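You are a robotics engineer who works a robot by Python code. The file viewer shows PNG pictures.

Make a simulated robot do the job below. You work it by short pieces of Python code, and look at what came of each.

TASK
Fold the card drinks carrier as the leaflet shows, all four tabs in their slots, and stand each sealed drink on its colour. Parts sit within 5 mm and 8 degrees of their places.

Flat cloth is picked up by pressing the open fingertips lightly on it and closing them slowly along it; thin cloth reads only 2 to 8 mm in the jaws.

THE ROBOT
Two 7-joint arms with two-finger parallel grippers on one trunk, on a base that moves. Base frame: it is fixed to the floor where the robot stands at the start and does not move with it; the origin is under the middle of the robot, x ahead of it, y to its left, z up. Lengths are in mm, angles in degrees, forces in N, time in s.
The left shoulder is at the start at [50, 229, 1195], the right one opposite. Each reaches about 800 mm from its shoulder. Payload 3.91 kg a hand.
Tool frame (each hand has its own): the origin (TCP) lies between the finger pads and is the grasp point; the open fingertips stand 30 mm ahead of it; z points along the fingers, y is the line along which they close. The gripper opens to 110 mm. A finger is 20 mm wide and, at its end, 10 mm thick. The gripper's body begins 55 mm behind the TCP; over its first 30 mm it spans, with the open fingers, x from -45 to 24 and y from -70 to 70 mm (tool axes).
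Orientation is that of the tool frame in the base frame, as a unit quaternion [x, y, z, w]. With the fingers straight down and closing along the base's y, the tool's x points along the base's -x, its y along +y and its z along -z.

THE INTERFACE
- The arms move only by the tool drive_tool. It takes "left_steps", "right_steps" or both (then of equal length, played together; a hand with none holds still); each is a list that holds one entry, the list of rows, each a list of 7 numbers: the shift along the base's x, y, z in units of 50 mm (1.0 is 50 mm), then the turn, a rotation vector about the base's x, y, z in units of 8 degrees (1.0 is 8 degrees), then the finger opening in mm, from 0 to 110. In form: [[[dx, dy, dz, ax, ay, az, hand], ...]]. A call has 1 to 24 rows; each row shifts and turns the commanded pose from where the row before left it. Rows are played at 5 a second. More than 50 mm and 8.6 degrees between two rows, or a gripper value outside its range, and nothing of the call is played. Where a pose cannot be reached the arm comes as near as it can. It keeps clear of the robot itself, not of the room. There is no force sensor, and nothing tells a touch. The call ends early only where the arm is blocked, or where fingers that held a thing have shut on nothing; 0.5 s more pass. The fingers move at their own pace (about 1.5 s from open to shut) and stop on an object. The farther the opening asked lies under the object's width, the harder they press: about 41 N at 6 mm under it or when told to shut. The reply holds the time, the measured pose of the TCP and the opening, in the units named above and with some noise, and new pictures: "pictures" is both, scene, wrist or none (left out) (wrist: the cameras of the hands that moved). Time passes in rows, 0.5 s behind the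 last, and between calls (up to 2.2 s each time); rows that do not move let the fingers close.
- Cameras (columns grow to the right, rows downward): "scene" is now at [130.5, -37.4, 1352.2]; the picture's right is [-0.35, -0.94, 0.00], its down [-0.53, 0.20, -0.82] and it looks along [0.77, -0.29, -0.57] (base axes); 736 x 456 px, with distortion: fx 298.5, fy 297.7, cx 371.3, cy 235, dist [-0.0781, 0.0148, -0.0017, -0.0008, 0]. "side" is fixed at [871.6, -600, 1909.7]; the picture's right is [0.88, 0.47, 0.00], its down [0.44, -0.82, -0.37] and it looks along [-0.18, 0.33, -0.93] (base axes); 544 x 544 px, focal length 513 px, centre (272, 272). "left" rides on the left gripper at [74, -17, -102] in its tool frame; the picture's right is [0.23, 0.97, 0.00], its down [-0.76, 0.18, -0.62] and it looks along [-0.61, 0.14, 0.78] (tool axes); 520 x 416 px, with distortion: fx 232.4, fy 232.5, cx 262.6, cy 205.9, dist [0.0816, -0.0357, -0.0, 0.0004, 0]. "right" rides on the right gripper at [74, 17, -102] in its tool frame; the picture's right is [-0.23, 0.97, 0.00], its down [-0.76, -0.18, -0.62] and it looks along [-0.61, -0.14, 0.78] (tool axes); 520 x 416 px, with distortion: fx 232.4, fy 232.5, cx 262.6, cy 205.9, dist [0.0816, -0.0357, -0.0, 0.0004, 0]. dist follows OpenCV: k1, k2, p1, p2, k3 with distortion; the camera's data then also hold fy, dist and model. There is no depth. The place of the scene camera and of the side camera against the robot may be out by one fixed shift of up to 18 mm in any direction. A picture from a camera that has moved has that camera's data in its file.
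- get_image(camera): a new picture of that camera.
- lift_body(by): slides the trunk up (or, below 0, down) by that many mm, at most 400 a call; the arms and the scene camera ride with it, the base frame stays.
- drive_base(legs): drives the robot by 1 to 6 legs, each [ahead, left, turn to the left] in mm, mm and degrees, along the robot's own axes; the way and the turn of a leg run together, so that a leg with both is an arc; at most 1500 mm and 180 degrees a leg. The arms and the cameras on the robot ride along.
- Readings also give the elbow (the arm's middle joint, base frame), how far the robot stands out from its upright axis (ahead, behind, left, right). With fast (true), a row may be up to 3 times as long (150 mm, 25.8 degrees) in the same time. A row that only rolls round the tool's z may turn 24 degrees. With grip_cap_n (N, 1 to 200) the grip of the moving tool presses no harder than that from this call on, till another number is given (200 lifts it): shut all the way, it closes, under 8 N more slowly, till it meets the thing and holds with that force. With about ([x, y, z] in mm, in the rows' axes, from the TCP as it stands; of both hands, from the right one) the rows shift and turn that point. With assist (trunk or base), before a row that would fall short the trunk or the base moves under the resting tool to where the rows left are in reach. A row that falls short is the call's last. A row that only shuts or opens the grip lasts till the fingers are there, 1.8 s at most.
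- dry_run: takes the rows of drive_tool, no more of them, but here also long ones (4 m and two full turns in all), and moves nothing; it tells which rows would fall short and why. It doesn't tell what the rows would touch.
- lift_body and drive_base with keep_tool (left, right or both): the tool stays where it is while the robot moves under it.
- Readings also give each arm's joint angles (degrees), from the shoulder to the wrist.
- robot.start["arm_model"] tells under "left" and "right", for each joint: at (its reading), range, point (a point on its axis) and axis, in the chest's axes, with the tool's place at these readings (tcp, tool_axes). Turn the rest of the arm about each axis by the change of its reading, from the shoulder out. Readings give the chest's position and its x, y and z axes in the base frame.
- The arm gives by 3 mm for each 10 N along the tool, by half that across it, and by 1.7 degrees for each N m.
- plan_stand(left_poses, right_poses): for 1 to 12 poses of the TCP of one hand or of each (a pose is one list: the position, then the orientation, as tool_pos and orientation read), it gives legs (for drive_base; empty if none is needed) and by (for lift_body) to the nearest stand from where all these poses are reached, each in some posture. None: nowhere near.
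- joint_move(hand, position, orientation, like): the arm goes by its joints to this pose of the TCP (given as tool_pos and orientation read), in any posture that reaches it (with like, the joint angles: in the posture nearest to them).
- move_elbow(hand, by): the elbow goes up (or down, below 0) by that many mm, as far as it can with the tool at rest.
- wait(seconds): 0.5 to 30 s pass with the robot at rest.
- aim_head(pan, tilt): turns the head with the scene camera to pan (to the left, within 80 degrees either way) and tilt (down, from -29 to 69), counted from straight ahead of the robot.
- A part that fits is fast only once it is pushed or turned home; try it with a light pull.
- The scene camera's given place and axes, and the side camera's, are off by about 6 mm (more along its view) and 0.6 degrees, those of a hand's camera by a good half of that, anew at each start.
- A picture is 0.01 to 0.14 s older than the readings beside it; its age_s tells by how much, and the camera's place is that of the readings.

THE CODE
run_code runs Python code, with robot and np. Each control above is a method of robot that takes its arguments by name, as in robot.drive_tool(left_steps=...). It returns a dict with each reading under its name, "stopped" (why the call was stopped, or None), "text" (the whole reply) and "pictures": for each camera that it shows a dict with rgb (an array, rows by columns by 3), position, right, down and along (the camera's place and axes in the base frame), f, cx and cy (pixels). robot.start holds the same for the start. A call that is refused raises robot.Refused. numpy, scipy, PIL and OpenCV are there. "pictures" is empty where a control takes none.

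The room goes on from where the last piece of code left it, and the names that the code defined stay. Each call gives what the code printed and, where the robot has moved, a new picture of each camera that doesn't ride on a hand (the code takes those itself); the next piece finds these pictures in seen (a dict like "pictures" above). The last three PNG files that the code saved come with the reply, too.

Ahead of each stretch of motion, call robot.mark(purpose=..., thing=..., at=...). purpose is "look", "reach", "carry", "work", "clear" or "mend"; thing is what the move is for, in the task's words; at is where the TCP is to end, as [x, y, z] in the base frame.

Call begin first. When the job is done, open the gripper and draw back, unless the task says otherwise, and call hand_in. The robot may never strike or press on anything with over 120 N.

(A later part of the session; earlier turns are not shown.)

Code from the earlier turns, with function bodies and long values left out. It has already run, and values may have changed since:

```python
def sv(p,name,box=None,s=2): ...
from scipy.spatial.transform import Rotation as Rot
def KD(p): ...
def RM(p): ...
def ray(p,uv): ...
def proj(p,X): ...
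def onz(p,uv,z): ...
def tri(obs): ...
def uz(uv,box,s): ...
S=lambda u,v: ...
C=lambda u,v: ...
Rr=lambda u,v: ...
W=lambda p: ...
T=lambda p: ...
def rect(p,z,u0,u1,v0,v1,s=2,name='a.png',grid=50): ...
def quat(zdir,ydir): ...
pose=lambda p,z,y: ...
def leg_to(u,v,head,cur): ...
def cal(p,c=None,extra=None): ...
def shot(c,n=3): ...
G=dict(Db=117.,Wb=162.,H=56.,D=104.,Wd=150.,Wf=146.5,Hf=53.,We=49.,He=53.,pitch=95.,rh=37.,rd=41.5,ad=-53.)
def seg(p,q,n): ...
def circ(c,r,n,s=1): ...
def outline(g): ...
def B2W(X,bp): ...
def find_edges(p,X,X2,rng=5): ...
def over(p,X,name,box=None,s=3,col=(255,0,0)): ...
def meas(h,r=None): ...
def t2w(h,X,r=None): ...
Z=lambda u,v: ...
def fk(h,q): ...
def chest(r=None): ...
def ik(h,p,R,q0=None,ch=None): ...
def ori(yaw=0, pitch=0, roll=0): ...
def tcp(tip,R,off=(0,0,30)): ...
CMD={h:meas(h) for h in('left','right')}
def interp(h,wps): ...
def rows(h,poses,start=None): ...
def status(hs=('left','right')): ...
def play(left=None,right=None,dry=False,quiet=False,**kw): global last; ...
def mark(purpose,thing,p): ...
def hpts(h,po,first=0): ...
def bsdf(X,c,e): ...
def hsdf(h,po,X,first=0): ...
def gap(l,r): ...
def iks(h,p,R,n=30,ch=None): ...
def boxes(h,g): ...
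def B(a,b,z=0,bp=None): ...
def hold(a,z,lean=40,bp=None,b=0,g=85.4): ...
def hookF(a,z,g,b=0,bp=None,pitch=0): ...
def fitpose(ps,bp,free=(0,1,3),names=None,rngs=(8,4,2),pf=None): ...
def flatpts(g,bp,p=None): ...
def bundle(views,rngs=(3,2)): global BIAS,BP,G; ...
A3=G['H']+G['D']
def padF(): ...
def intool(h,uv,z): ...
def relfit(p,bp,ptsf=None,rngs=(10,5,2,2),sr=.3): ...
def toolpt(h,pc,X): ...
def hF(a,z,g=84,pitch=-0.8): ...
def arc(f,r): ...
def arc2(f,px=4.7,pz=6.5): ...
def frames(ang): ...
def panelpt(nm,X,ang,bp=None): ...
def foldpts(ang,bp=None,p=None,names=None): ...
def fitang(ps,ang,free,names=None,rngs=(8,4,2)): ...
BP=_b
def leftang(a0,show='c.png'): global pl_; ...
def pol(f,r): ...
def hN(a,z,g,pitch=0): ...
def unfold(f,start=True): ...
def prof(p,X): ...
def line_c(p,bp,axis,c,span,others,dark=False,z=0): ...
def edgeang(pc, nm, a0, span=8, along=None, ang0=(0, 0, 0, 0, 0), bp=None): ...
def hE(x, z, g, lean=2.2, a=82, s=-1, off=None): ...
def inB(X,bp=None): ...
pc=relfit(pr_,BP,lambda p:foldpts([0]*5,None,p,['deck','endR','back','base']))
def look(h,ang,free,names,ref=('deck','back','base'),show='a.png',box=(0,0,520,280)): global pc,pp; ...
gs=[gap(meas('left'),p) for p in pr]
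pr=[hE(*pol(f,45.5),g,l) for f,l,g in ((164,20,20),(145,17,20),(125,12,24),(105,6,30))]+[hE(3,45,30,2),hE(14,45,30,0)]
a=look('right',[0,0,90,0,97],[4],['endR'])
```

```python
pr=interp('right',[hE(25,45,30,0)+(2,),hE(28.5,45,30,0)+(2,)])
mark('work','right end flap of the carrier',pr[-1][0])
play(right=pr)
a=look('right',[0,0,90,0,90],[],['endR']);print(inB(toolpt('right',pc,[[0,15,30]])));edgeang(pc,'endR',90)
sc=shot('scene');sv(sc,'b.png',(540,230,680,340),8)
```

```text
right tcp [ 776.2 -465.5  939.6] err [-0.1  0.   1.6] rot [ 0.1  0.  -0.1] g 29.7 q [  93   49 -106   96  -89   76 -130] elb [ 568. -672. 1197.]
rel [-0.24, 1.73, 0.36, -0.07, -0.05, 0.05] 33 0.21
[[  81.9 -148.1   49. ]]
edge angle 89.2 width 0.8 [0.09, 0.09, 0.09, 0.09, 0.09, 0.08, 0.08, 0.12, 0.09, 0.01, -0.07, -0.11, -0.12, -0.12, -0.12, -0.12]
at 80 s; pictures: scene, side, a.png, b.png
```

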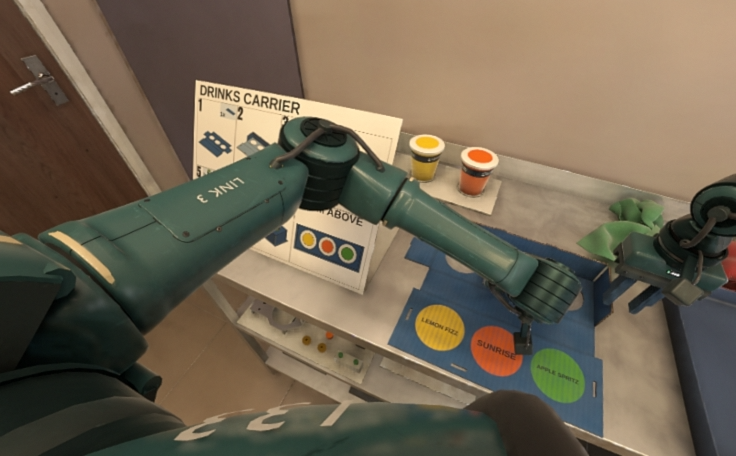

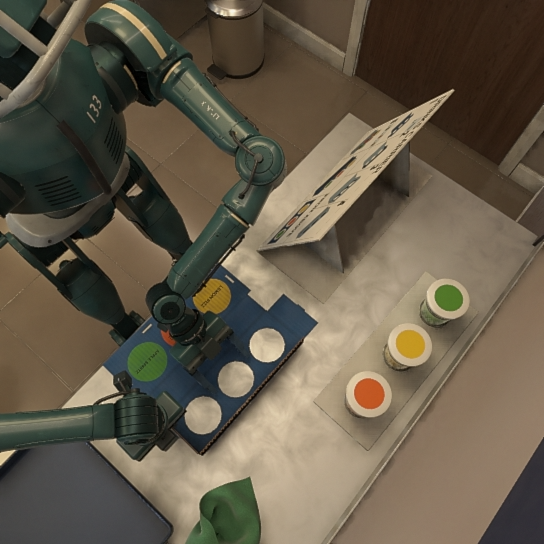

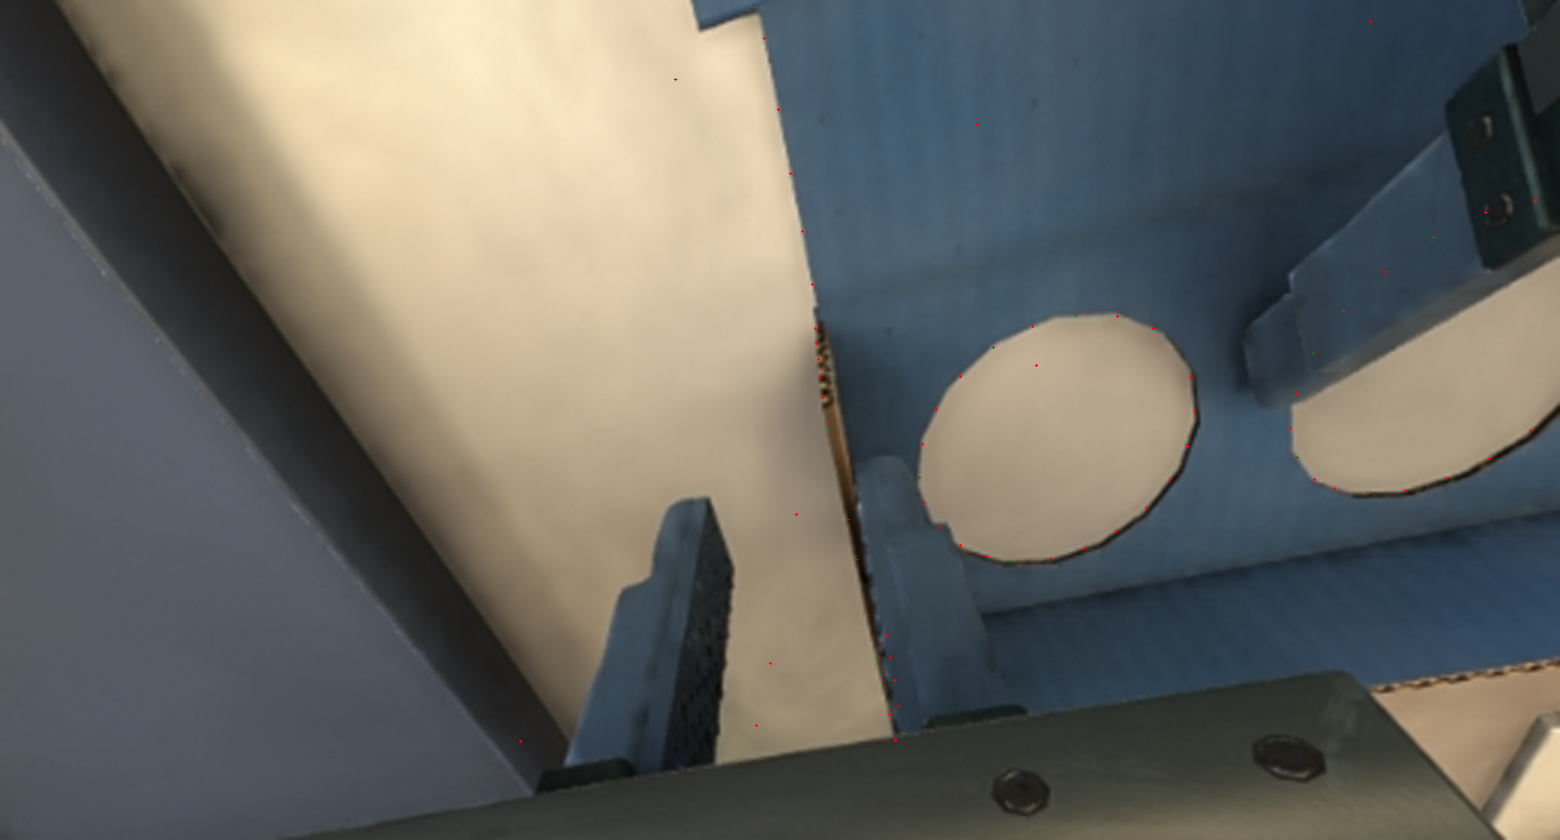

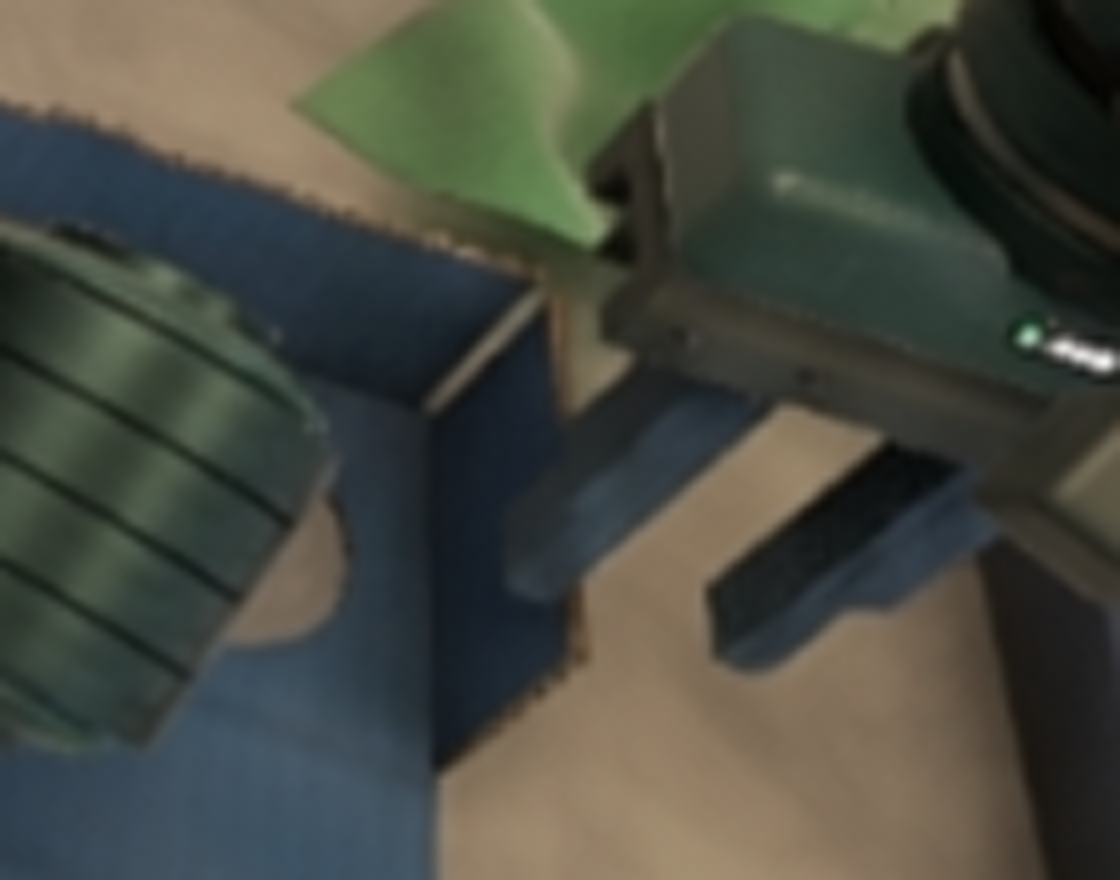

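```python
over(pc,W(panelpt('endR',[[58.1,-G['Wd']-r,z] for r in (0,15,30,45,53.3) for z in (0,-2.5)]+[[a_,-G['Wd']-53.3,z] for a_ in (65,72,80,88) for z in (0,-2.5)],[0,0,90,0,90])),'a.png',(250,90,320,190),12)
LF=np.array([[648+150*t,v,860+262*t] for t in np.linspace(0,1,30) for v in np.r_[-61.5:350:10]])
def segd(a,b,X):
    t=np.clip((X-a)@(b-a)/((b-a)@(b-a)),0,1);return np.linalg.norm(X-a-t[:,None]*(b-a),axis=1).min()
def leafgap(h,po,q0=None,ch=None):
    q,e,el,wr=ik(h,po[0],po[1],q0,ch);return dict(e=e,fore=round(segd(el,wr,LF)),hand=round(hsdf(h,po,LF).min()),q=q.round().tolist(),el=el.round().tolist())
OL=np.array([1.,0,0.5])
hL=lambda x,z,g,l=1.8,a=78:hE(x,z,g,l,a,1,OL)
c,Rc=chest()
for dv in (0,-100):
    for po in (hL(58,0,106),hL(25,36,100,5),hL(-44,5,20,15),hL(28,45,30,0)): print(dv,leafgap('left',po,None,(c+[0,dv,0],Rc)))
for po in (hL(58,0,106),hL(25,36,100,5),hL(-44,5,20,15),hL(28,45,30,0)): print('drag',leafgap('left',(po[0]+[0,-60,0],)+po[1:]))
```

```text
0 {'e': 0.0, 'fore': 44, 'hand': 36, 'q': [77.0, 21.0, -91.0, 81.0, -100.0, 81.0, -122.0], 'el': [609.0, 101.0, 1126.0]}
0 {'e': 0.0, 'fore': 65, 'hand': 49, 'q': [79.0, 19.0, -87.0, 82.0, -98.0, 84.0, -120.0], 'el': [614.0, 91.0, 1135.0]}
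0 {'e': 0.0, 'fore': 47, 'hand': 36, 'q': [72.0, 19.0, -85.0, 80.0, -98.0, 74.0, -124.0], 'el': [606.0, 93.0, 1105.0]}
0 {'e': 0.0, 'fore': 59, 'hand': 22, 'q': [81.0, 22.0, -89.0, 84.0, -98.0, 87.0, -121.0], 'el': [611.0, 107.0, 1147.0]}
-100 {'e': 0.0, 'fore': 54, 'hand': 36, 'q': [78.0, 35.0, -93.0, 87.0, -98.0, 79.0, -131.0], 'el': [575.0, 71.0, 1139.0]}
-100 {'e': 0.0, 'fore': 75, 'hand': 49, 'q': [80.0, 34.0, -88.0, 89.0, -95.0, 82.0, -129.0], 'el': [581.0, 65.0, 1147.0]}
-100 {'e': 0.0, 'fore': 58, 'hand': 36, 'q': [73.0, 34.0, -85.0, 87.0, -94.0, 73.0, -132.0], 'el': [574.0, 65.0, 1116.0]}
-100 {'e': 0.0, 'fore': 67, 'hand': 22, 'q': [82.0, 37.0, -91.0, 89.0, -96.0, 84.0, -130.0], 'el': [575.0, 77.0, 1158.0]}
drag {'e': 0.0, 'fore': 71, 'hand': 89, 'q': [76.0, 11.0, -89.0, 75.0, -102.0, 83.0, -119.0], 'el': [621.0, 50.0, 1118.0]}
drag {'e': 0.0, 'fore': 89, 'hand': 108, 'q': [78.0, 9.0, -85.0, 75.0, -100.0, 85.0, -118.0], 'el': [625.0, 38.0, 1129.0]}
drag {'e': 0.0, 'fore': 73, 'hand': 96, 'q': [72.0, 10.0, -84.0, 73.0, -100.0, 75.0, -121.0], 'el': [617.0, 41.0, 1100.0]}
drag {'e': 0.0, 'fore': 84, 'hand': 82, 'q': [80.0, 12.0, -88.0, 77.0, -100.0, 88.0, -118.0], 'el': [624.0, 56.0, 1140.0]}
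at 80 s; pictures: a.png
```

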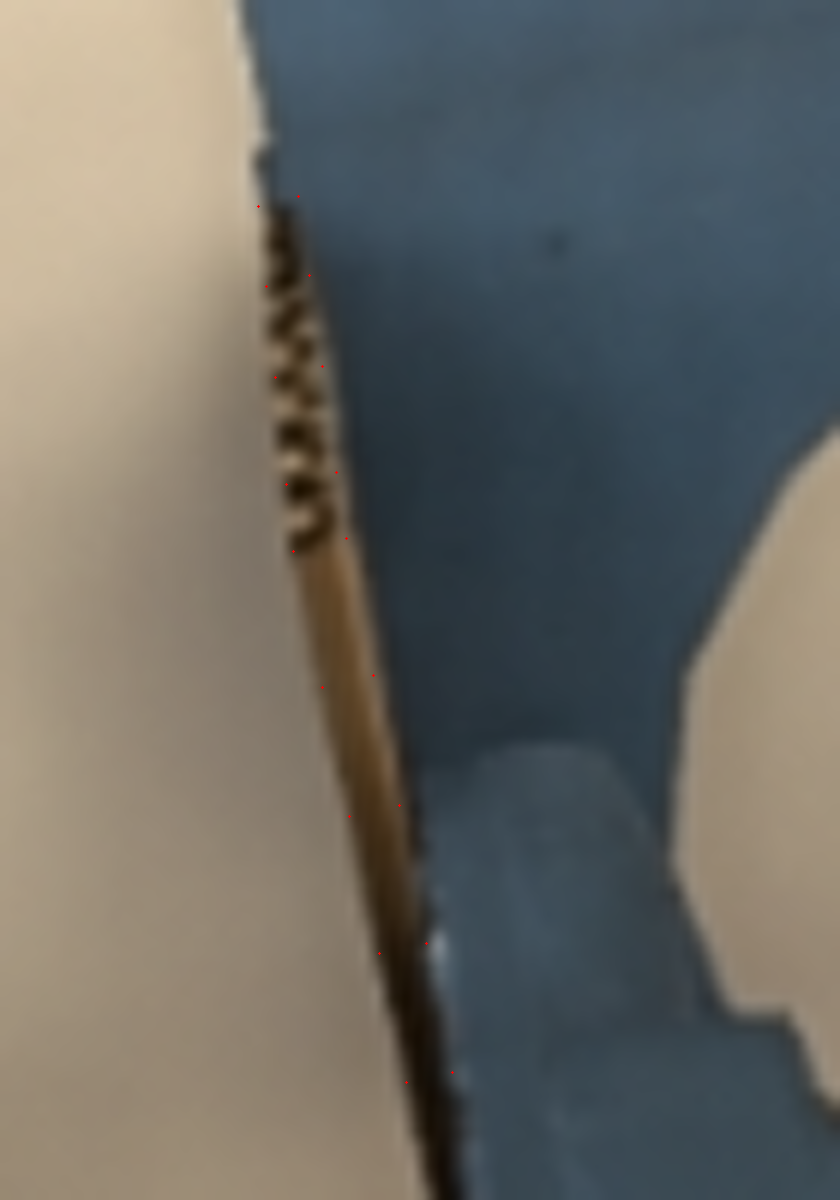

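```python
p,R,g=CMD['right']
pr=interp('right',[(p+[0,7,20],R,36,2),(np.array([745,-545,975.]),ori(0,30),70,9)])
p,R,g=CMD['left']
pl=interp('left',[(p+[0,0,1],R,g,2),(p+[0,-78,1.5],R,g,9)])
print([gap(l,r) for l,r in zip(pl,pr)])
mark('work','card drinks carrier',pl[-1][0])
play(left=pl,right=pr)
BP=fitpose([shot('side')],BP+[0,-66,0,0],names=['base','back','deck','endL'],rngs=(10,8,4,2))
a=look('left',[0,0,90,0,90],[2],['front'],ref=('deck',),show='b.png',box=(0,50,520,260))
```

```text
[56.4, 58.6, 57.7, 56.4, 55.4, 55.1, 55.6, 56.9, 58.4, 58.5, 56.9]
left tcp [ 769.5 -377.9  892.3] err [0.4 3.  4.9] rot [-0.3 -0.5  0.2] g 84.9 q [  78  -16 -108   71 -138   75  -81] elb [ 614.  -96. 1127.]
right tcp [ 745.6 -545.   975.5] err [ 0.6 -0.   0.5] rot [-0.2 -0.1 -0. ] g 69.7 q [  95   77 -107  124 -121   62 -122] elb [ 443. -754. 1195.]
fit [700.95, -371.13, 861.6, -2.29] 162 0.15
rel [0.85, 0.25, -1.69, -0.04, -0.13, -0.03] 38 0.24
ang [ 0.   0.  90.7  0.  90. ] 18 0.25
at 83 s; pictures: scene, side, b.png
```

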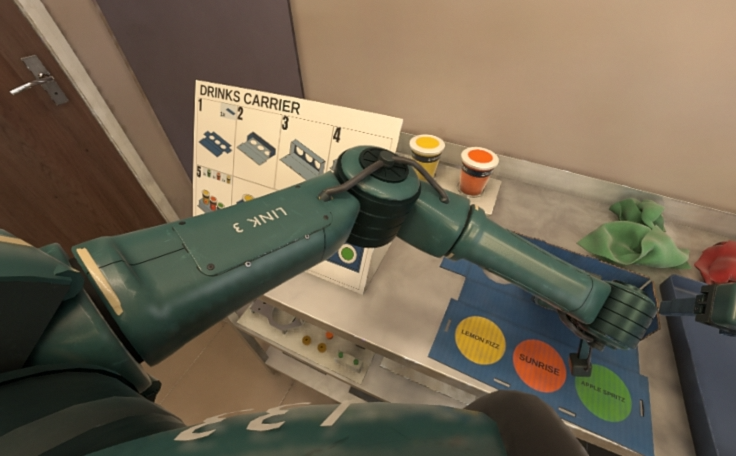

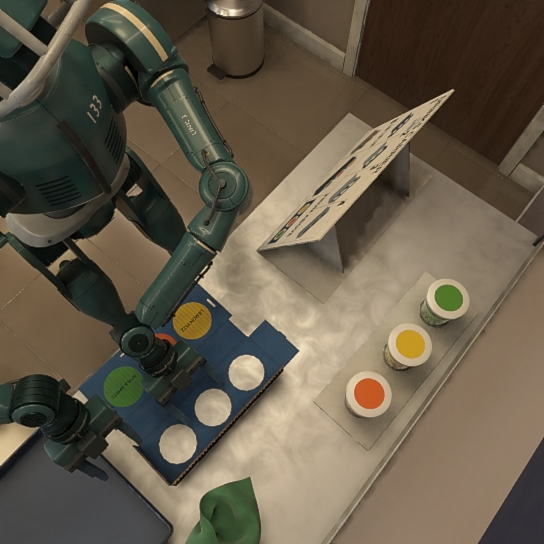

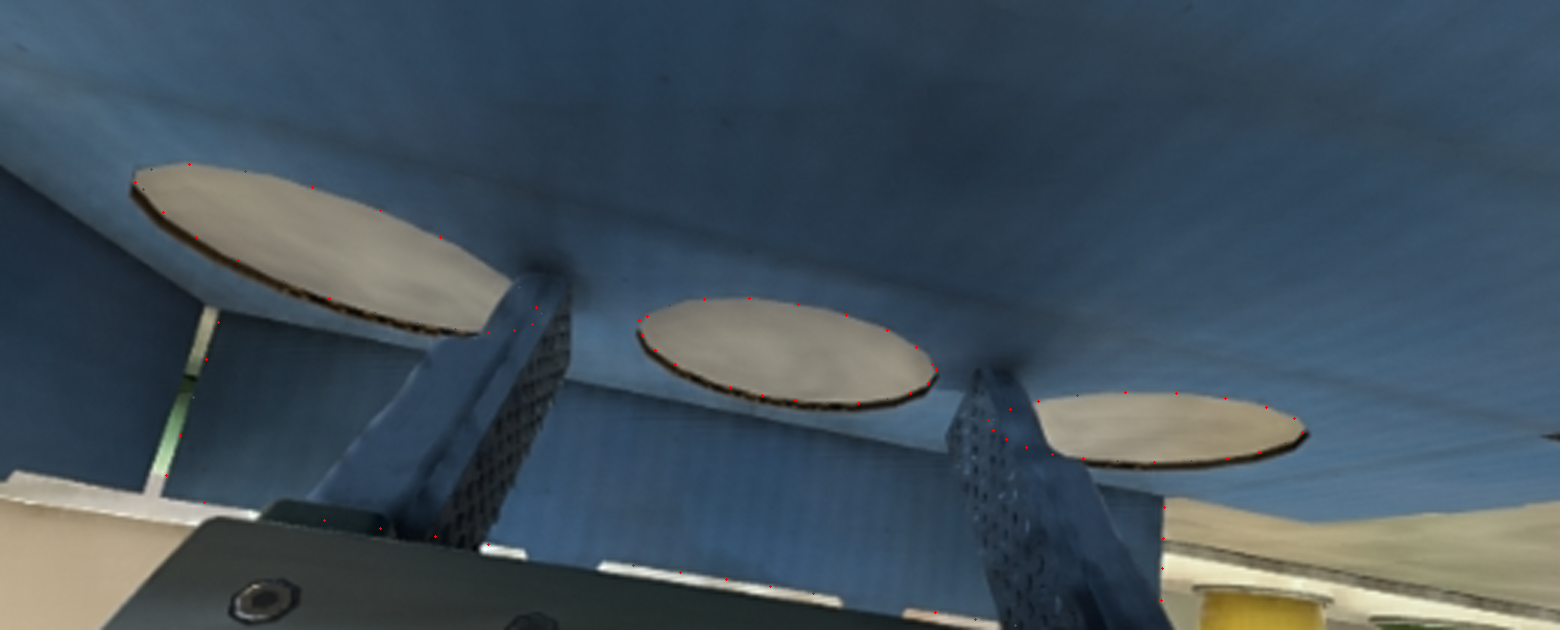

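```python
hL=lambda x,z,g,l=2.2,a=82:hE(x,z,g,l,a,1,OL)
l0=hL(58,6,90);r0=hold(81,-5.5)
p,R,g=CMD['left']
pl=interp('left',[(p+[0,4,14],R,g,2),(l0[0]+[-4,-12,14],ori(BP[3],6),90,7),l0+(3,)])
pr=interp('right',[CMD['right']+(1,),(r0[0]+[-20,-55,82],ori(BP[3],36),85.4,6),(r0[0]+[0,0,12],r0[1],85.4,5),r0+(3,)])
ANG=[0,0,90,0,90]
def wallpts(ang,bp=None):
    ac=G['H']+G['D']/2
    o=[panelpt('front',[[A3+r,b,-1.25] for b in np.linspace(-147,147,50) for r in (0,14,28,42,55)],ang,bp)]
    for nm,s in(('endL',1),('endR',-1)): o.append(panelpt(nm,[[ac+d,s*(150.3+r),-1.25] for d in np.linspace(-49.6,49.6,18) for r in (0,14,28,42,55)],ang,bp))
    return o
wp=wallpts(ANG);wl=np.vstack([wp[0],wp[2]])
pl+=[pl[-1]]*(len(pr)-len(pl))
gs=[gap(l,r) for l,r in zip(pl,pr)];ws=[round(hsdf('right',r,wl).min()) for r in pr];print(gs,ws,leafgap('left',l0),ik('right',*r0[:2]))
assert min(gs)>8 and min(ws)>10
mark('reach','left end flap of the carrier',l0[0])
play(left=pl,right=pr)
BP=fitpose([shot('side')],BP,names=['base','back','deck','endL'])
look('left',ANG,[],[],ref=('deck','back','base','endL'));print(inB(toolpt('left',pc,[[0,45,30]])),'want',82,G['Wd']+58,9)
look('right',ANG,[2],['front','endR'],ref=('deck',),show='b.png',box=(0,50,520,260))
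```

```text
[57.5, 50.6, 43.6, 40.7, 41.2, 46.9, 56.3, 64.6, 62.7, 56.6, 51.7, 49.7, 49.8, 49.9, 50.0] [32, 36, 45, 29, 25, 34, 47, 58, 70, 70, 66, 64, 64, 64, 64] {'e': 0.0, 'fore': 69, 'hand': 92, 'q': [76.0, 10.0, -88.0, 71.0, -102.0, 83.0, -123.0], 'el': [622.0, 44.0, 1119.0]} (array([  74.3,   43.9, -104.2,  116.2, -154.1,   70.4,  -84.6]), 0.0, array([ 577.4, -651.5, 1125. ]), array([ 648.1, -374.8, 1031.1]))
left tcp [ 791.  -210.9  899.8] err [ 0.6 -0.7 -0. ] rot [-0.1 -0.1  0.1] g 91.0 q [  79   10  -94   72  -97   80 -122] elb [ 625.   43. 1138.]
right tcp [ 770.7 -373.4  892. ] err [0.4 1.4 6.5] rot [-1.2 -0.5 -0.2] g 85.4 q [  79   42 -110  116 -153   71  -81] elb [ 589. -646. 1144.]
fit [700.41, -370.98, 861.6, -2.57] 158 0.15
rel [0.65, 1.51, -0.41, 0.02, -0.07, -0.1] 47 0.08
[[ 83.3 207.    8.1]] want 82 208.18191403621532 9
rel [0.53, 0.36, -1.24, -0.1, 0.02, 0.07] 34 0.18
ang [ 0.   0.  90.4  0.  90. ] 25 0.23
at 86 s; pictures: scene, side, a.png, b.png
```

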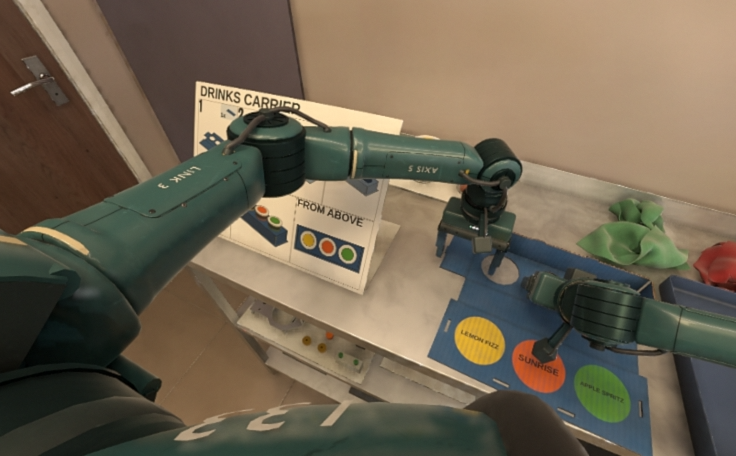

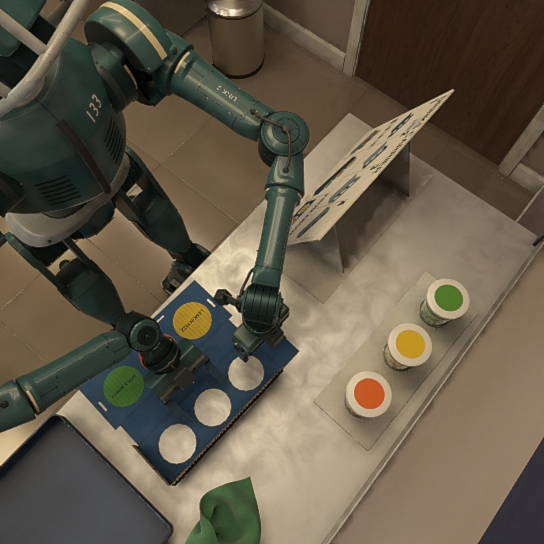

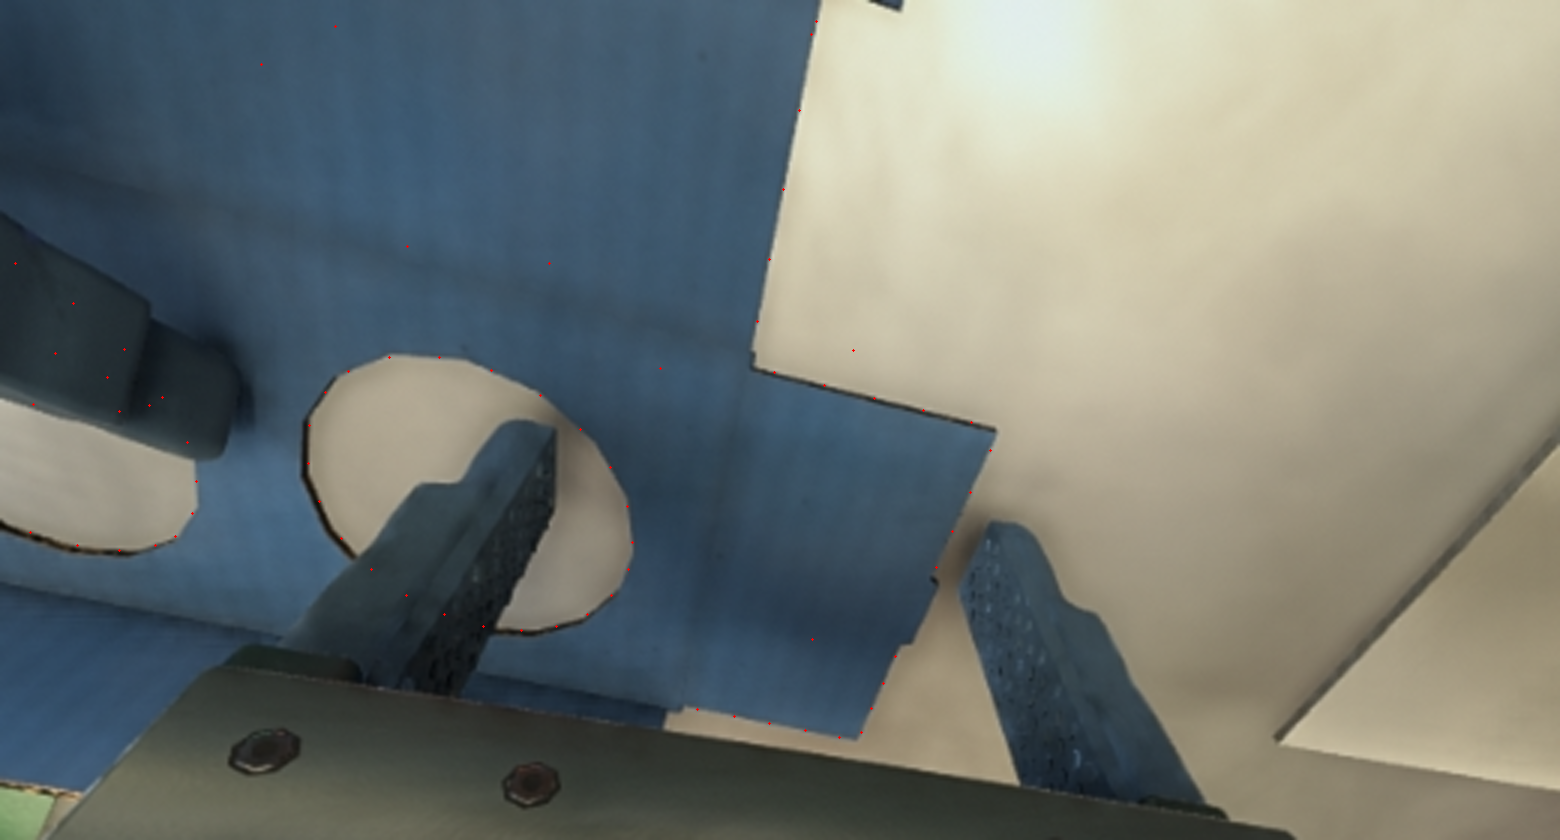

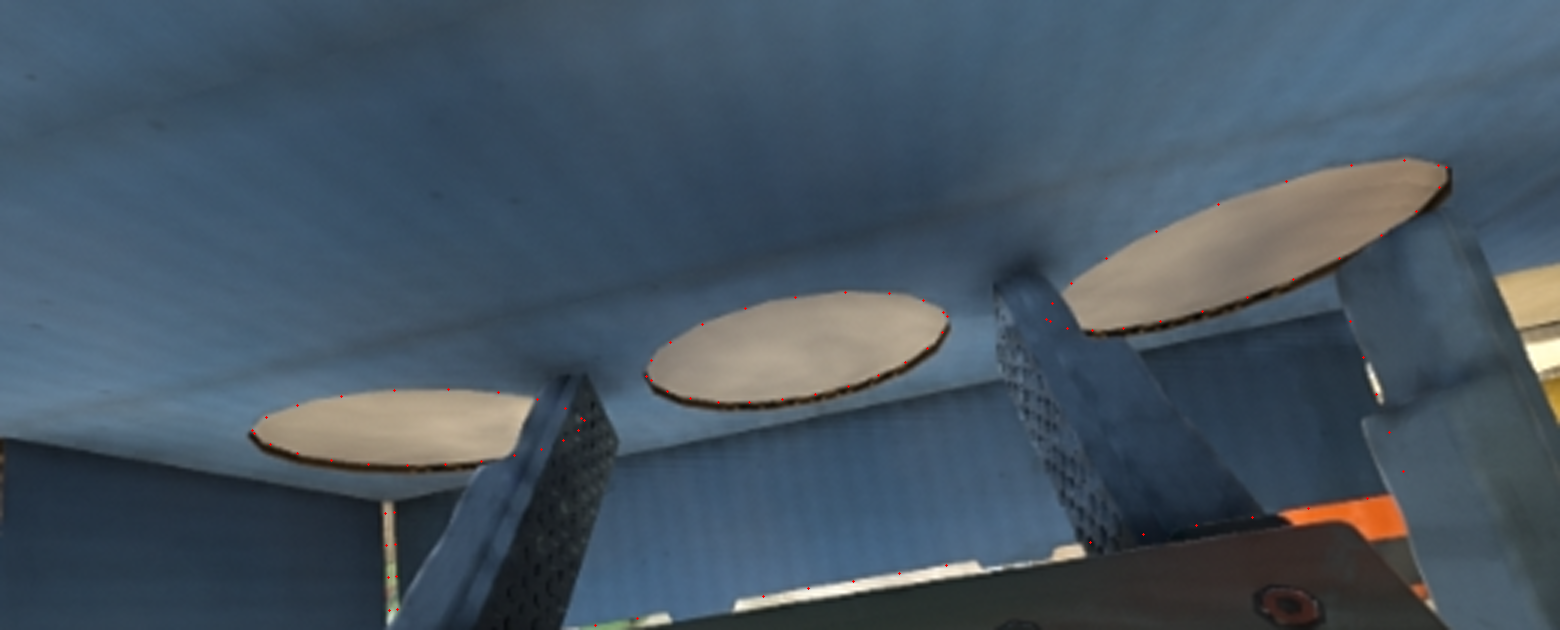

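```python
OL=OL+[-1,0.6,0.9]
pl=[hL(56.5,0,90),hL(55.5,-4.6,90),hL(52,-4.4,90),hL(49.4,-4.2,90),hL(49.4,-4.0,90)]
for f,l in ((0,2.2),(6,1.5),(13,-1),(20,-5),(25,-7)):
    x,z=arc2(f,4.0,4.5);pl.append(hL(x,z-1,90,l))
pl+=[hL(50,20,90,-6),hL(56,13,90,-3),hL(57,3,90,1),hL(56.5,-3.2,90,1.8)]
p,R,g=CMD['right'];pr=interp('right',[(p+[0,0,.5],Rot.from_euler('x',1.1,degrees=True)*R,g,2)])
print([gap(l,pr[-1]) for l in pl])
mark('work','left end flap of the carrier',pl[-1][0])
play(left=pl,right=pr)
a=look('left',[0,0,90,4,90],[3],['endL']);print(inB(toolpt('left',pc,[[0,45,30]])))
```

```text
[48.7, 47.6, 44.1, 41.5, 41.5, 41.6, 41.0, 38.8, 33.6, 29.5, 36.5, 45.8, 48.6, 48.4]
left tcp [ 790.1 -210.1  891.9] err [0.5 1.4 0.7] rot [ 0.1 -0.  -0.1] g 90.9 q [  79   10  -94   71  -98   79 -123] elb [ 627.   39. 1132.]
right tcp [ 771.2 -375.8  893.8] err [ 1.  -1.1  7.8] rot [-1.2 -0.7 -0.1] g 85.6 q [  79   43 -109  117 -153   70  -81] elb [ 585. -648. 1146.]
rel [0.72, -0.08, -1.52, -0.13, 0.24, -0.13] 26 0.21
ang [ 0.   0.  90.   3.3 90. ] 11 0.25
[[ 82.3 208.    0.6]]
at 90 s; pictures: scene, side, a.png
```

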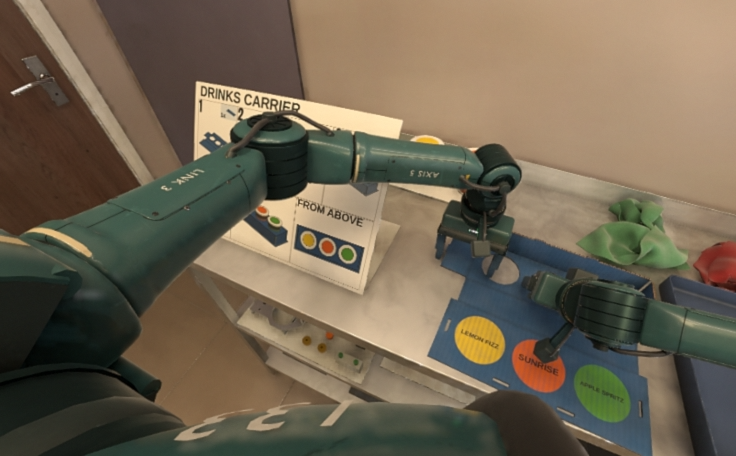

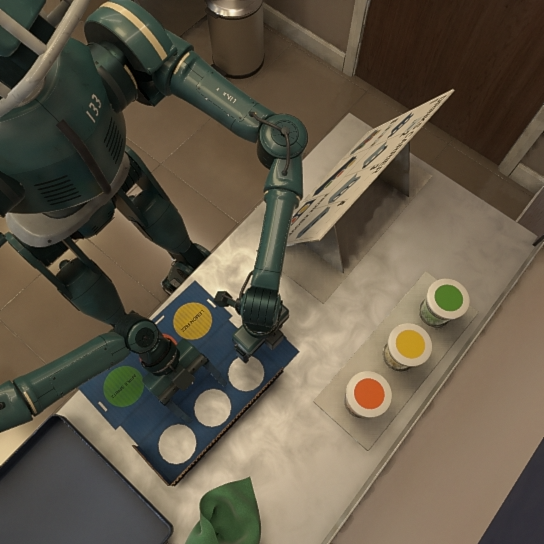

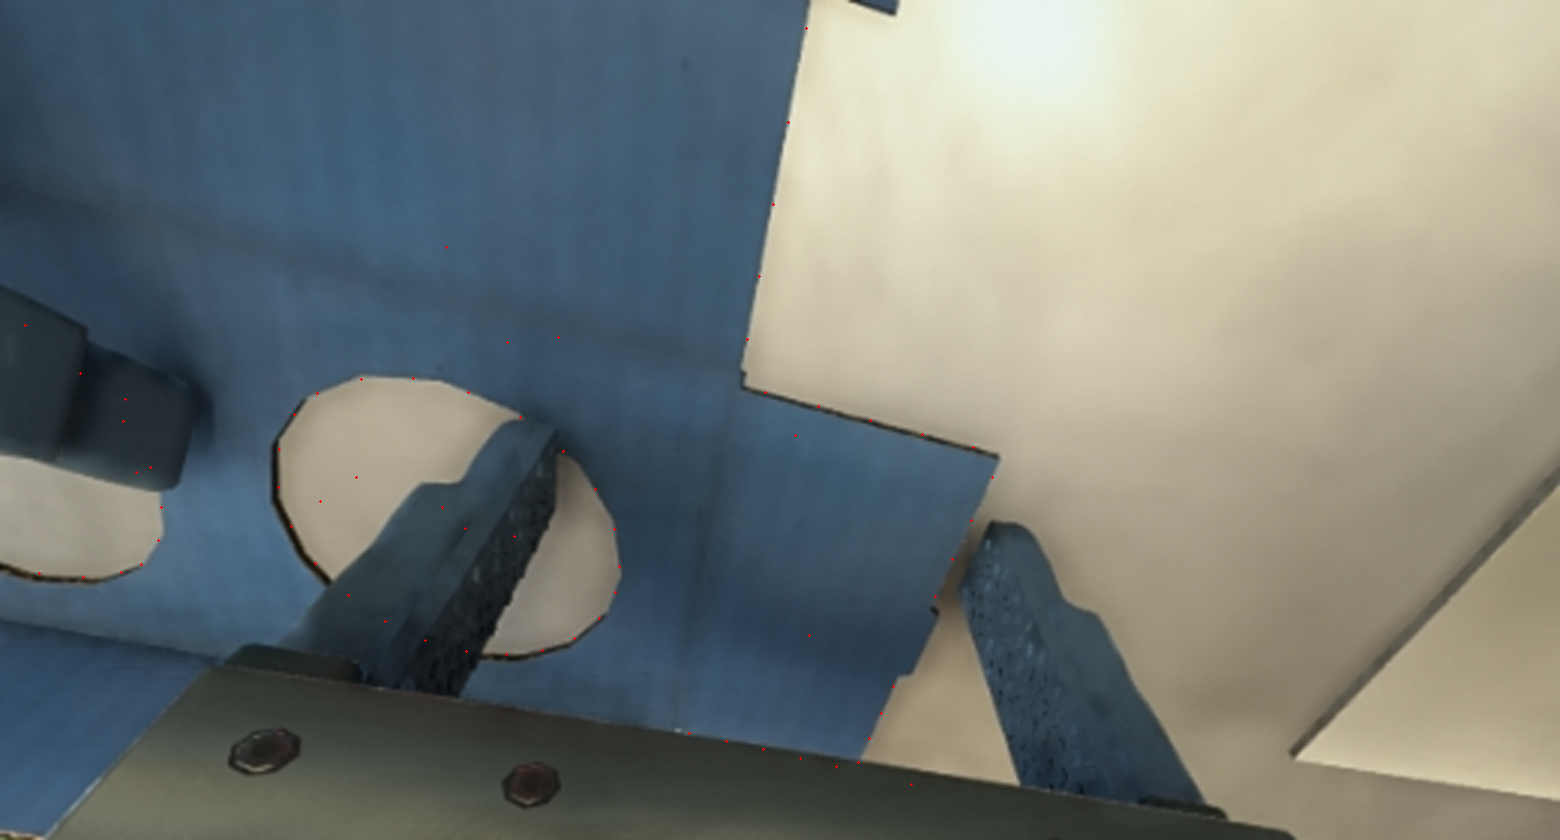

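```python
OL=OL+[0,-1.3,0]
pl=[hL(52.5,-3.2,90,1.8),hL(50,-3.2,90,1.8)]
for f in (5,11,19,28,37,46,54,58):
    x,z=arc2(f,3.4,5);pl.append(hL(x,z-4.7,90,2+f/12))
mark('work','left end flap of the carrier',pl[-1][0])
play(left=pl)
a=look('left',[0,0,90,58,90],[3],['endL'],show='c.png')
if 48<a[3]<68 and (meas('left')[0]-CMD['left'][0])[1]>0.5:
    pl=[hL(18,38,78,8),hL(11,40,66,10),hL(3,41,53,12),hL(-5,41,40,13)]
    for f,l,g in ((110,14,28),(125,16,20),(140,18,20),(154,19,20),(166,19,20),(174,19,20),(177,19,20)):
        pl.append(hL(*pol(f,44),g,l))
    gs=[gap(p,meas('right')) for p in pl];lf=[leafgap('left',p)['fore'] for p in pl];print(gs,lf);assert min(gs)>3 and min(lf)>55
    mark('work','left end flap of the carrier',pl[-1][0])
    play(left=pl);last=robot.wait(seconds=3)
    look('right',[0,0,90,171,90],[2],['front','endL'],ref=('deck',),show='b.png',box=(0,50,520,260))
    pl=[hL(*pol(f,45.5),g,l) for f,l,g in ((164,19,20),(145,16,20),(125,11,24),(105,6,30))]+[hL(3,45,30,2),hL(16,45,30,0)]
    mark('clear','left end flap of the carrier',pl[-1][0])
    play(left=pl)
    look('left',[0,0,90,98,90],[],['endL']);print(inB(toolpt('left',pc,[[0,-15,30]])));edgeang(pc,'endL',98)
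```

```text
left tcp [ 788.  -239.4  933.7] err [-0.4  0.6  0.5] rot [0.5 0.  0. ] g 88.8 q [  81    8  -91   72  -94   80 -122] elb [ 630.   36. 1148.]
rel [1.25, 1.43, -2.29, -0.1, 0.03, -0.11] 44 0.24
ang [ 0.   0.  90.  60.4 90. ] 12 0.13
[26.1, 31.6, 36.9, 41.6, 43.2, 40.9, 32.6, 27.2, 23.4, 19.8, 18.7] [87, 84, 81, 79, 78, 75, 72, 71, 70, 69, 69]
left tcp [ 787.7 -267.4  902.1] err [0.6 1.6 6.4] rot [ 0.1 -0.   0.1] g 20.3 q [  74    9  -88   70  -94   69 -126] elb [ 624.   37. 1112.]
rel [0.71, -0.77, -2.03, -0.05, 0.14, 0.03] 30 0.21
ang [  0.    0.   91.1 171.   90. ] 15 0.23
left tcp [ 789.1 -223.8  939.5] err [-0.   0.5  1.5] rot [-0.1  0.2  0.1] g 30.4 q [  83    7  -93   71  -95   84 -121] elb [ 632.   29. 1157.]
rel [1.96, 1.79, -2.37, -0.02, 0.02, -0.18] 34 0.22
[[ 82.5 136.2  48.7]]
edge angle 98.1 width 1.4 [0.08, 0.08, 0.08, 0.07, 0.04, -0.02, 0.01, 0.13, 0.2, 0.15, 0.06, -0.11, -0.17, -0.18, -0.17, -0.15]
at 99 s; pictures: scene, side, c.png, b.png, a.png
```

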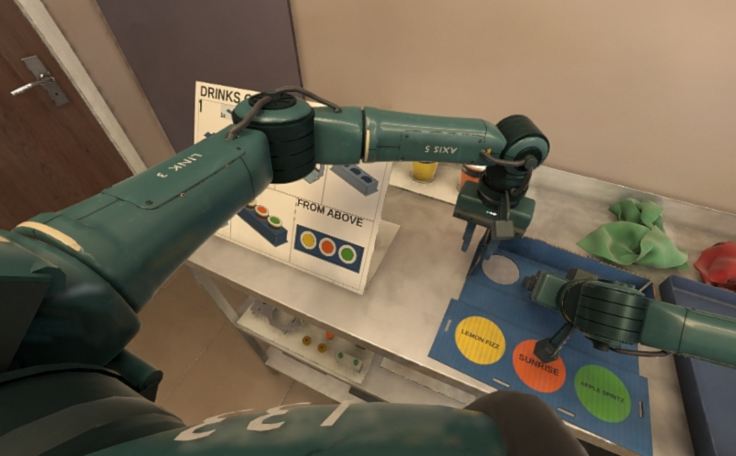

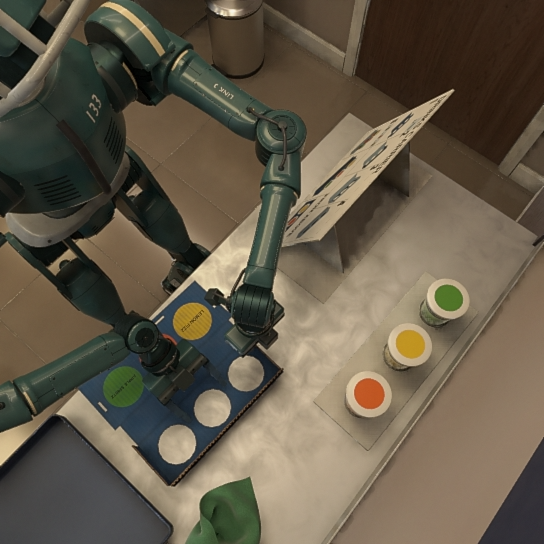

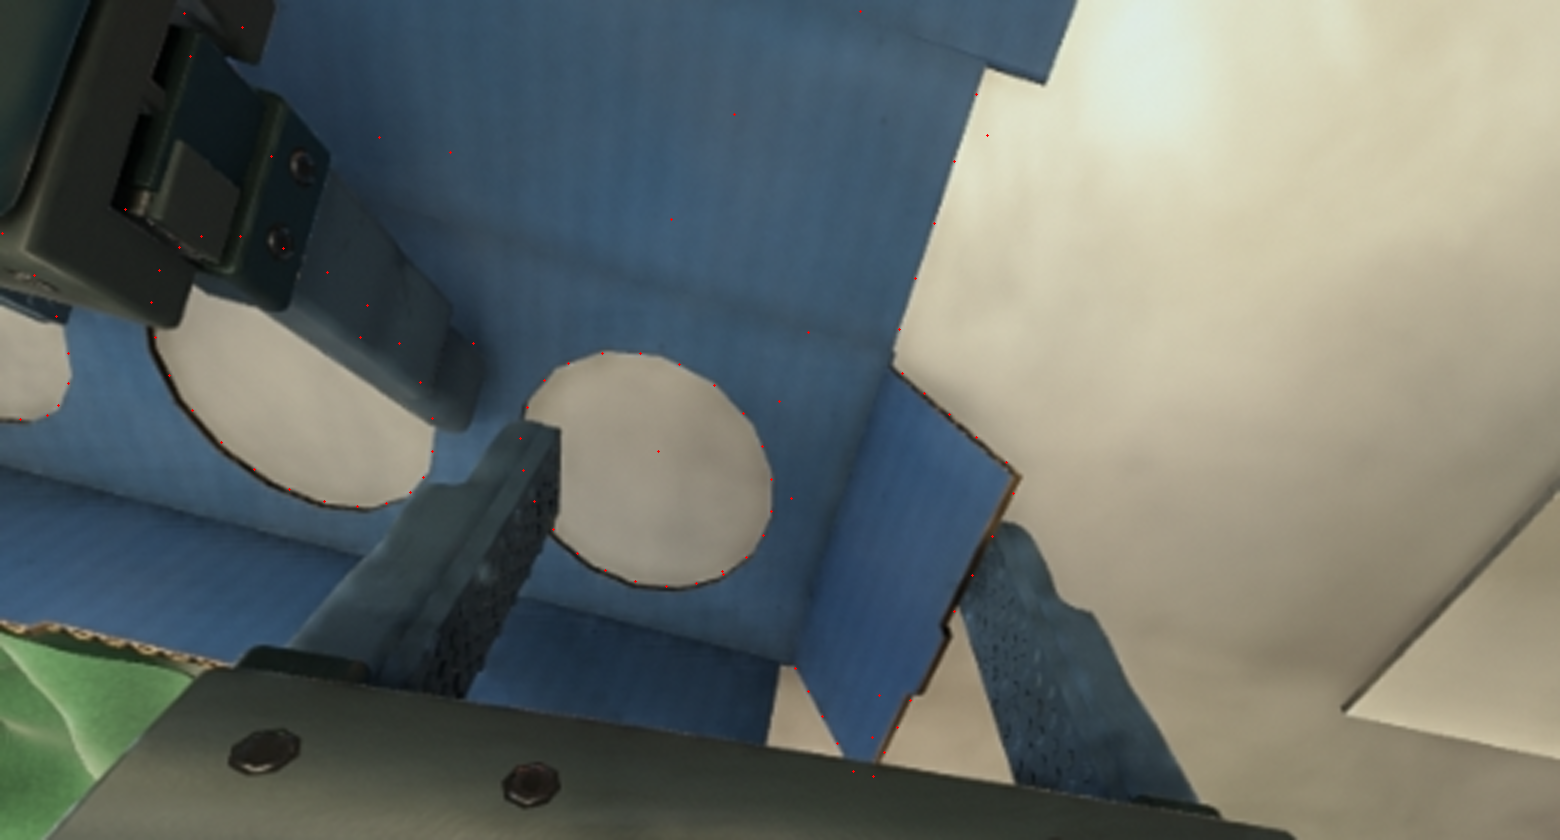

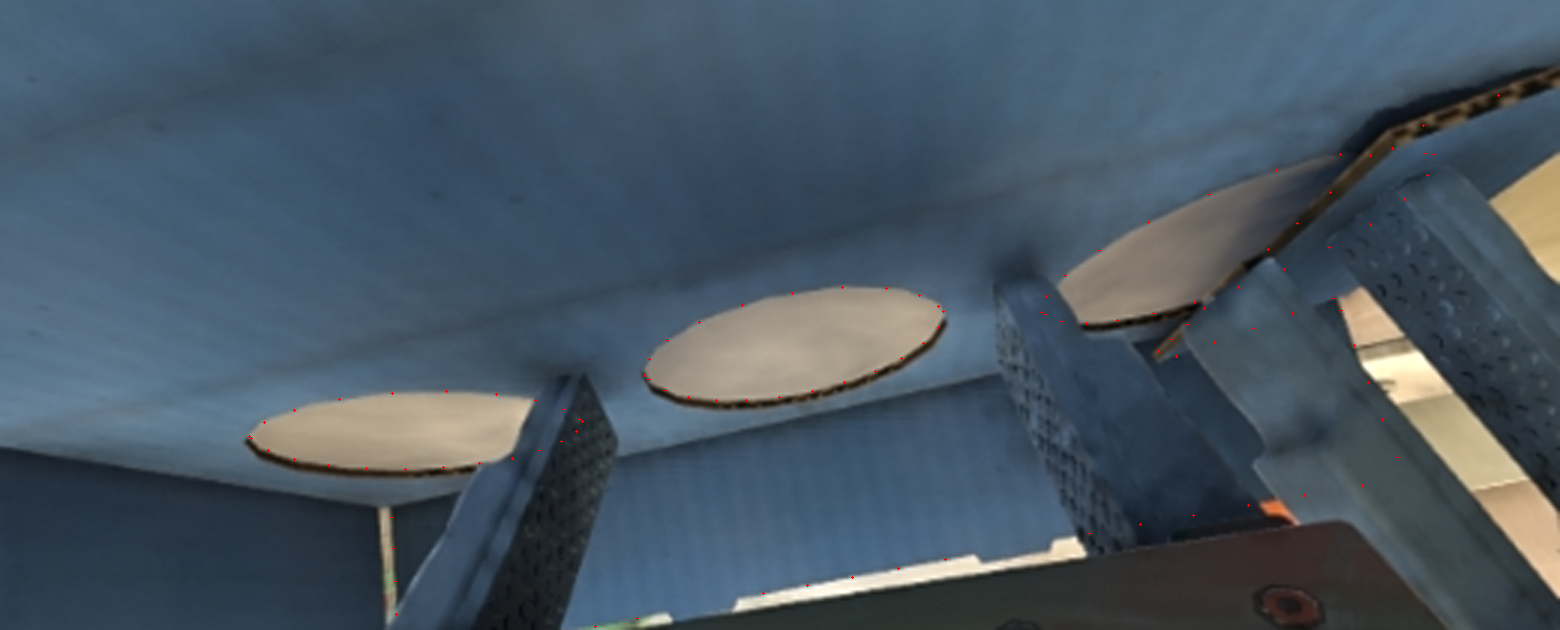

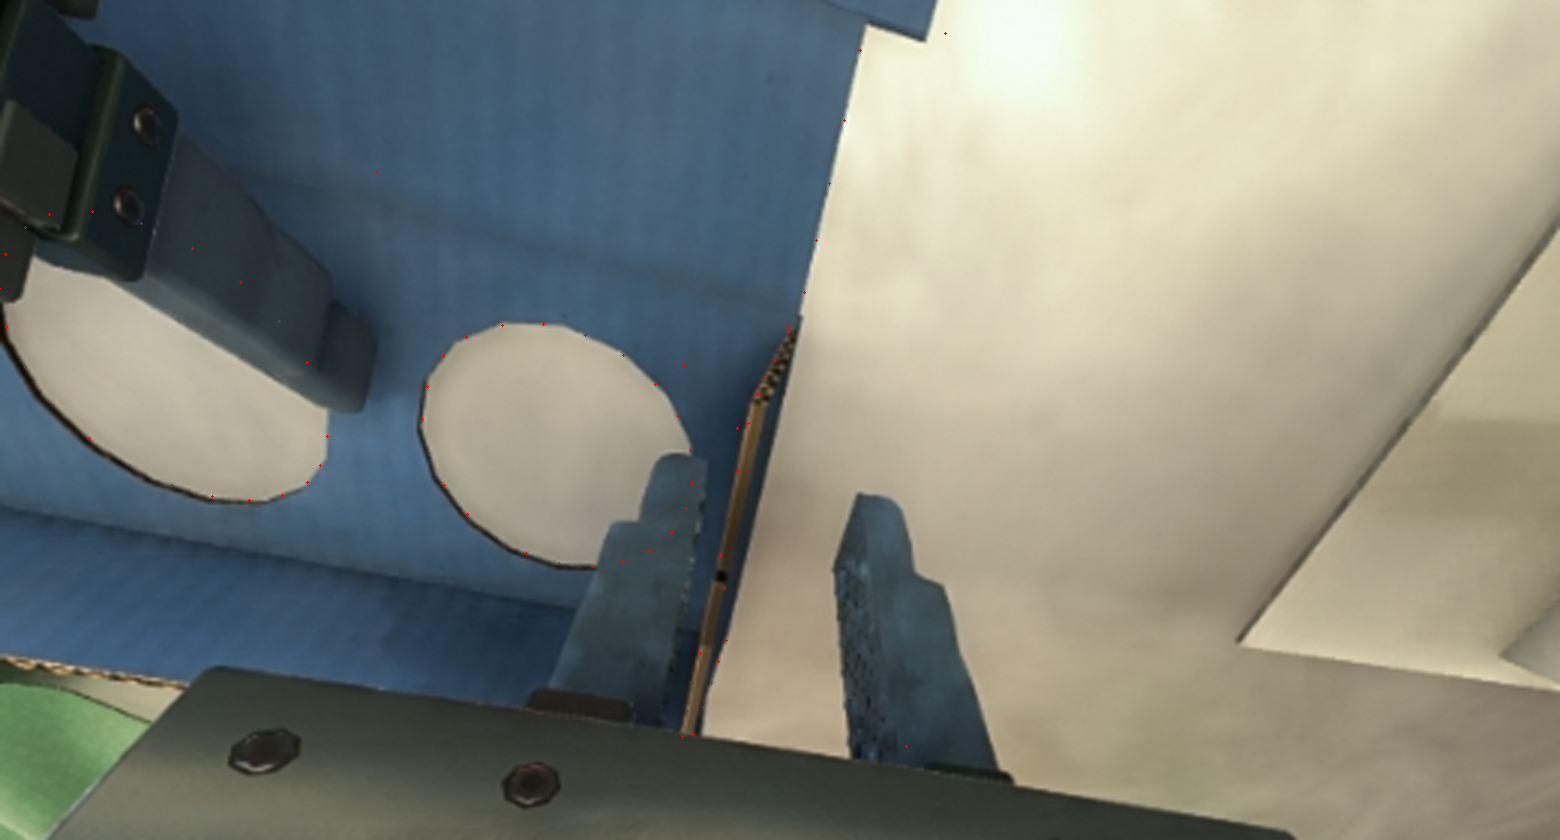

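```python
pl=interp('left',[hL(25,45,30,0)+(2,),hL(28.2,45,30,0)+(2,)])
mark('work','left end flap of the carrier',pl[-1][0])
play(left=pl)
ANG=[0,0,90,90,90]
look('left',ANG,[],['endL'],show='c.png');print(inB(toolpt('left',pc,[[0,-15,30]])))
over(pc,W(panelpt('endL',[[58.1,G['Wd']+r,z] for r in (0,15,30,45,53.3) for z in (0,-2.5)]+[[a_,G['Wd']+53.3,z] for a_ in (65,72,80,88) for z in (0,-2.5)],ANG)),'a.png',(210,90,280,190),10)
look('right',ANG,[2],['front'],ref=('deck',),show='b.png',box=(0,50,520,260))
```

```text
left tcp [ 790.6 -211.1  938.3] err [1.  1.1 0.3] rot [-0.1  0.2  0.1] g 30.4 q [  83    9  -93   72  -95   84 -121] elb [ 631.   41. 1159.]
rel [1.63, 1.77, -1.38, -0.09, 0.17, -0.05] 37 0.24
[[ 81.9 148.   48.6]]
rel [0.17, -0.58, -1.7, -0.1, 0.16, 0.05] 32 0.22
ang [ 0.   0.  90.4 90.  90. ] 19 0.02
at 100 s; pictures: scene, side, c.png, a.png, b.png
```

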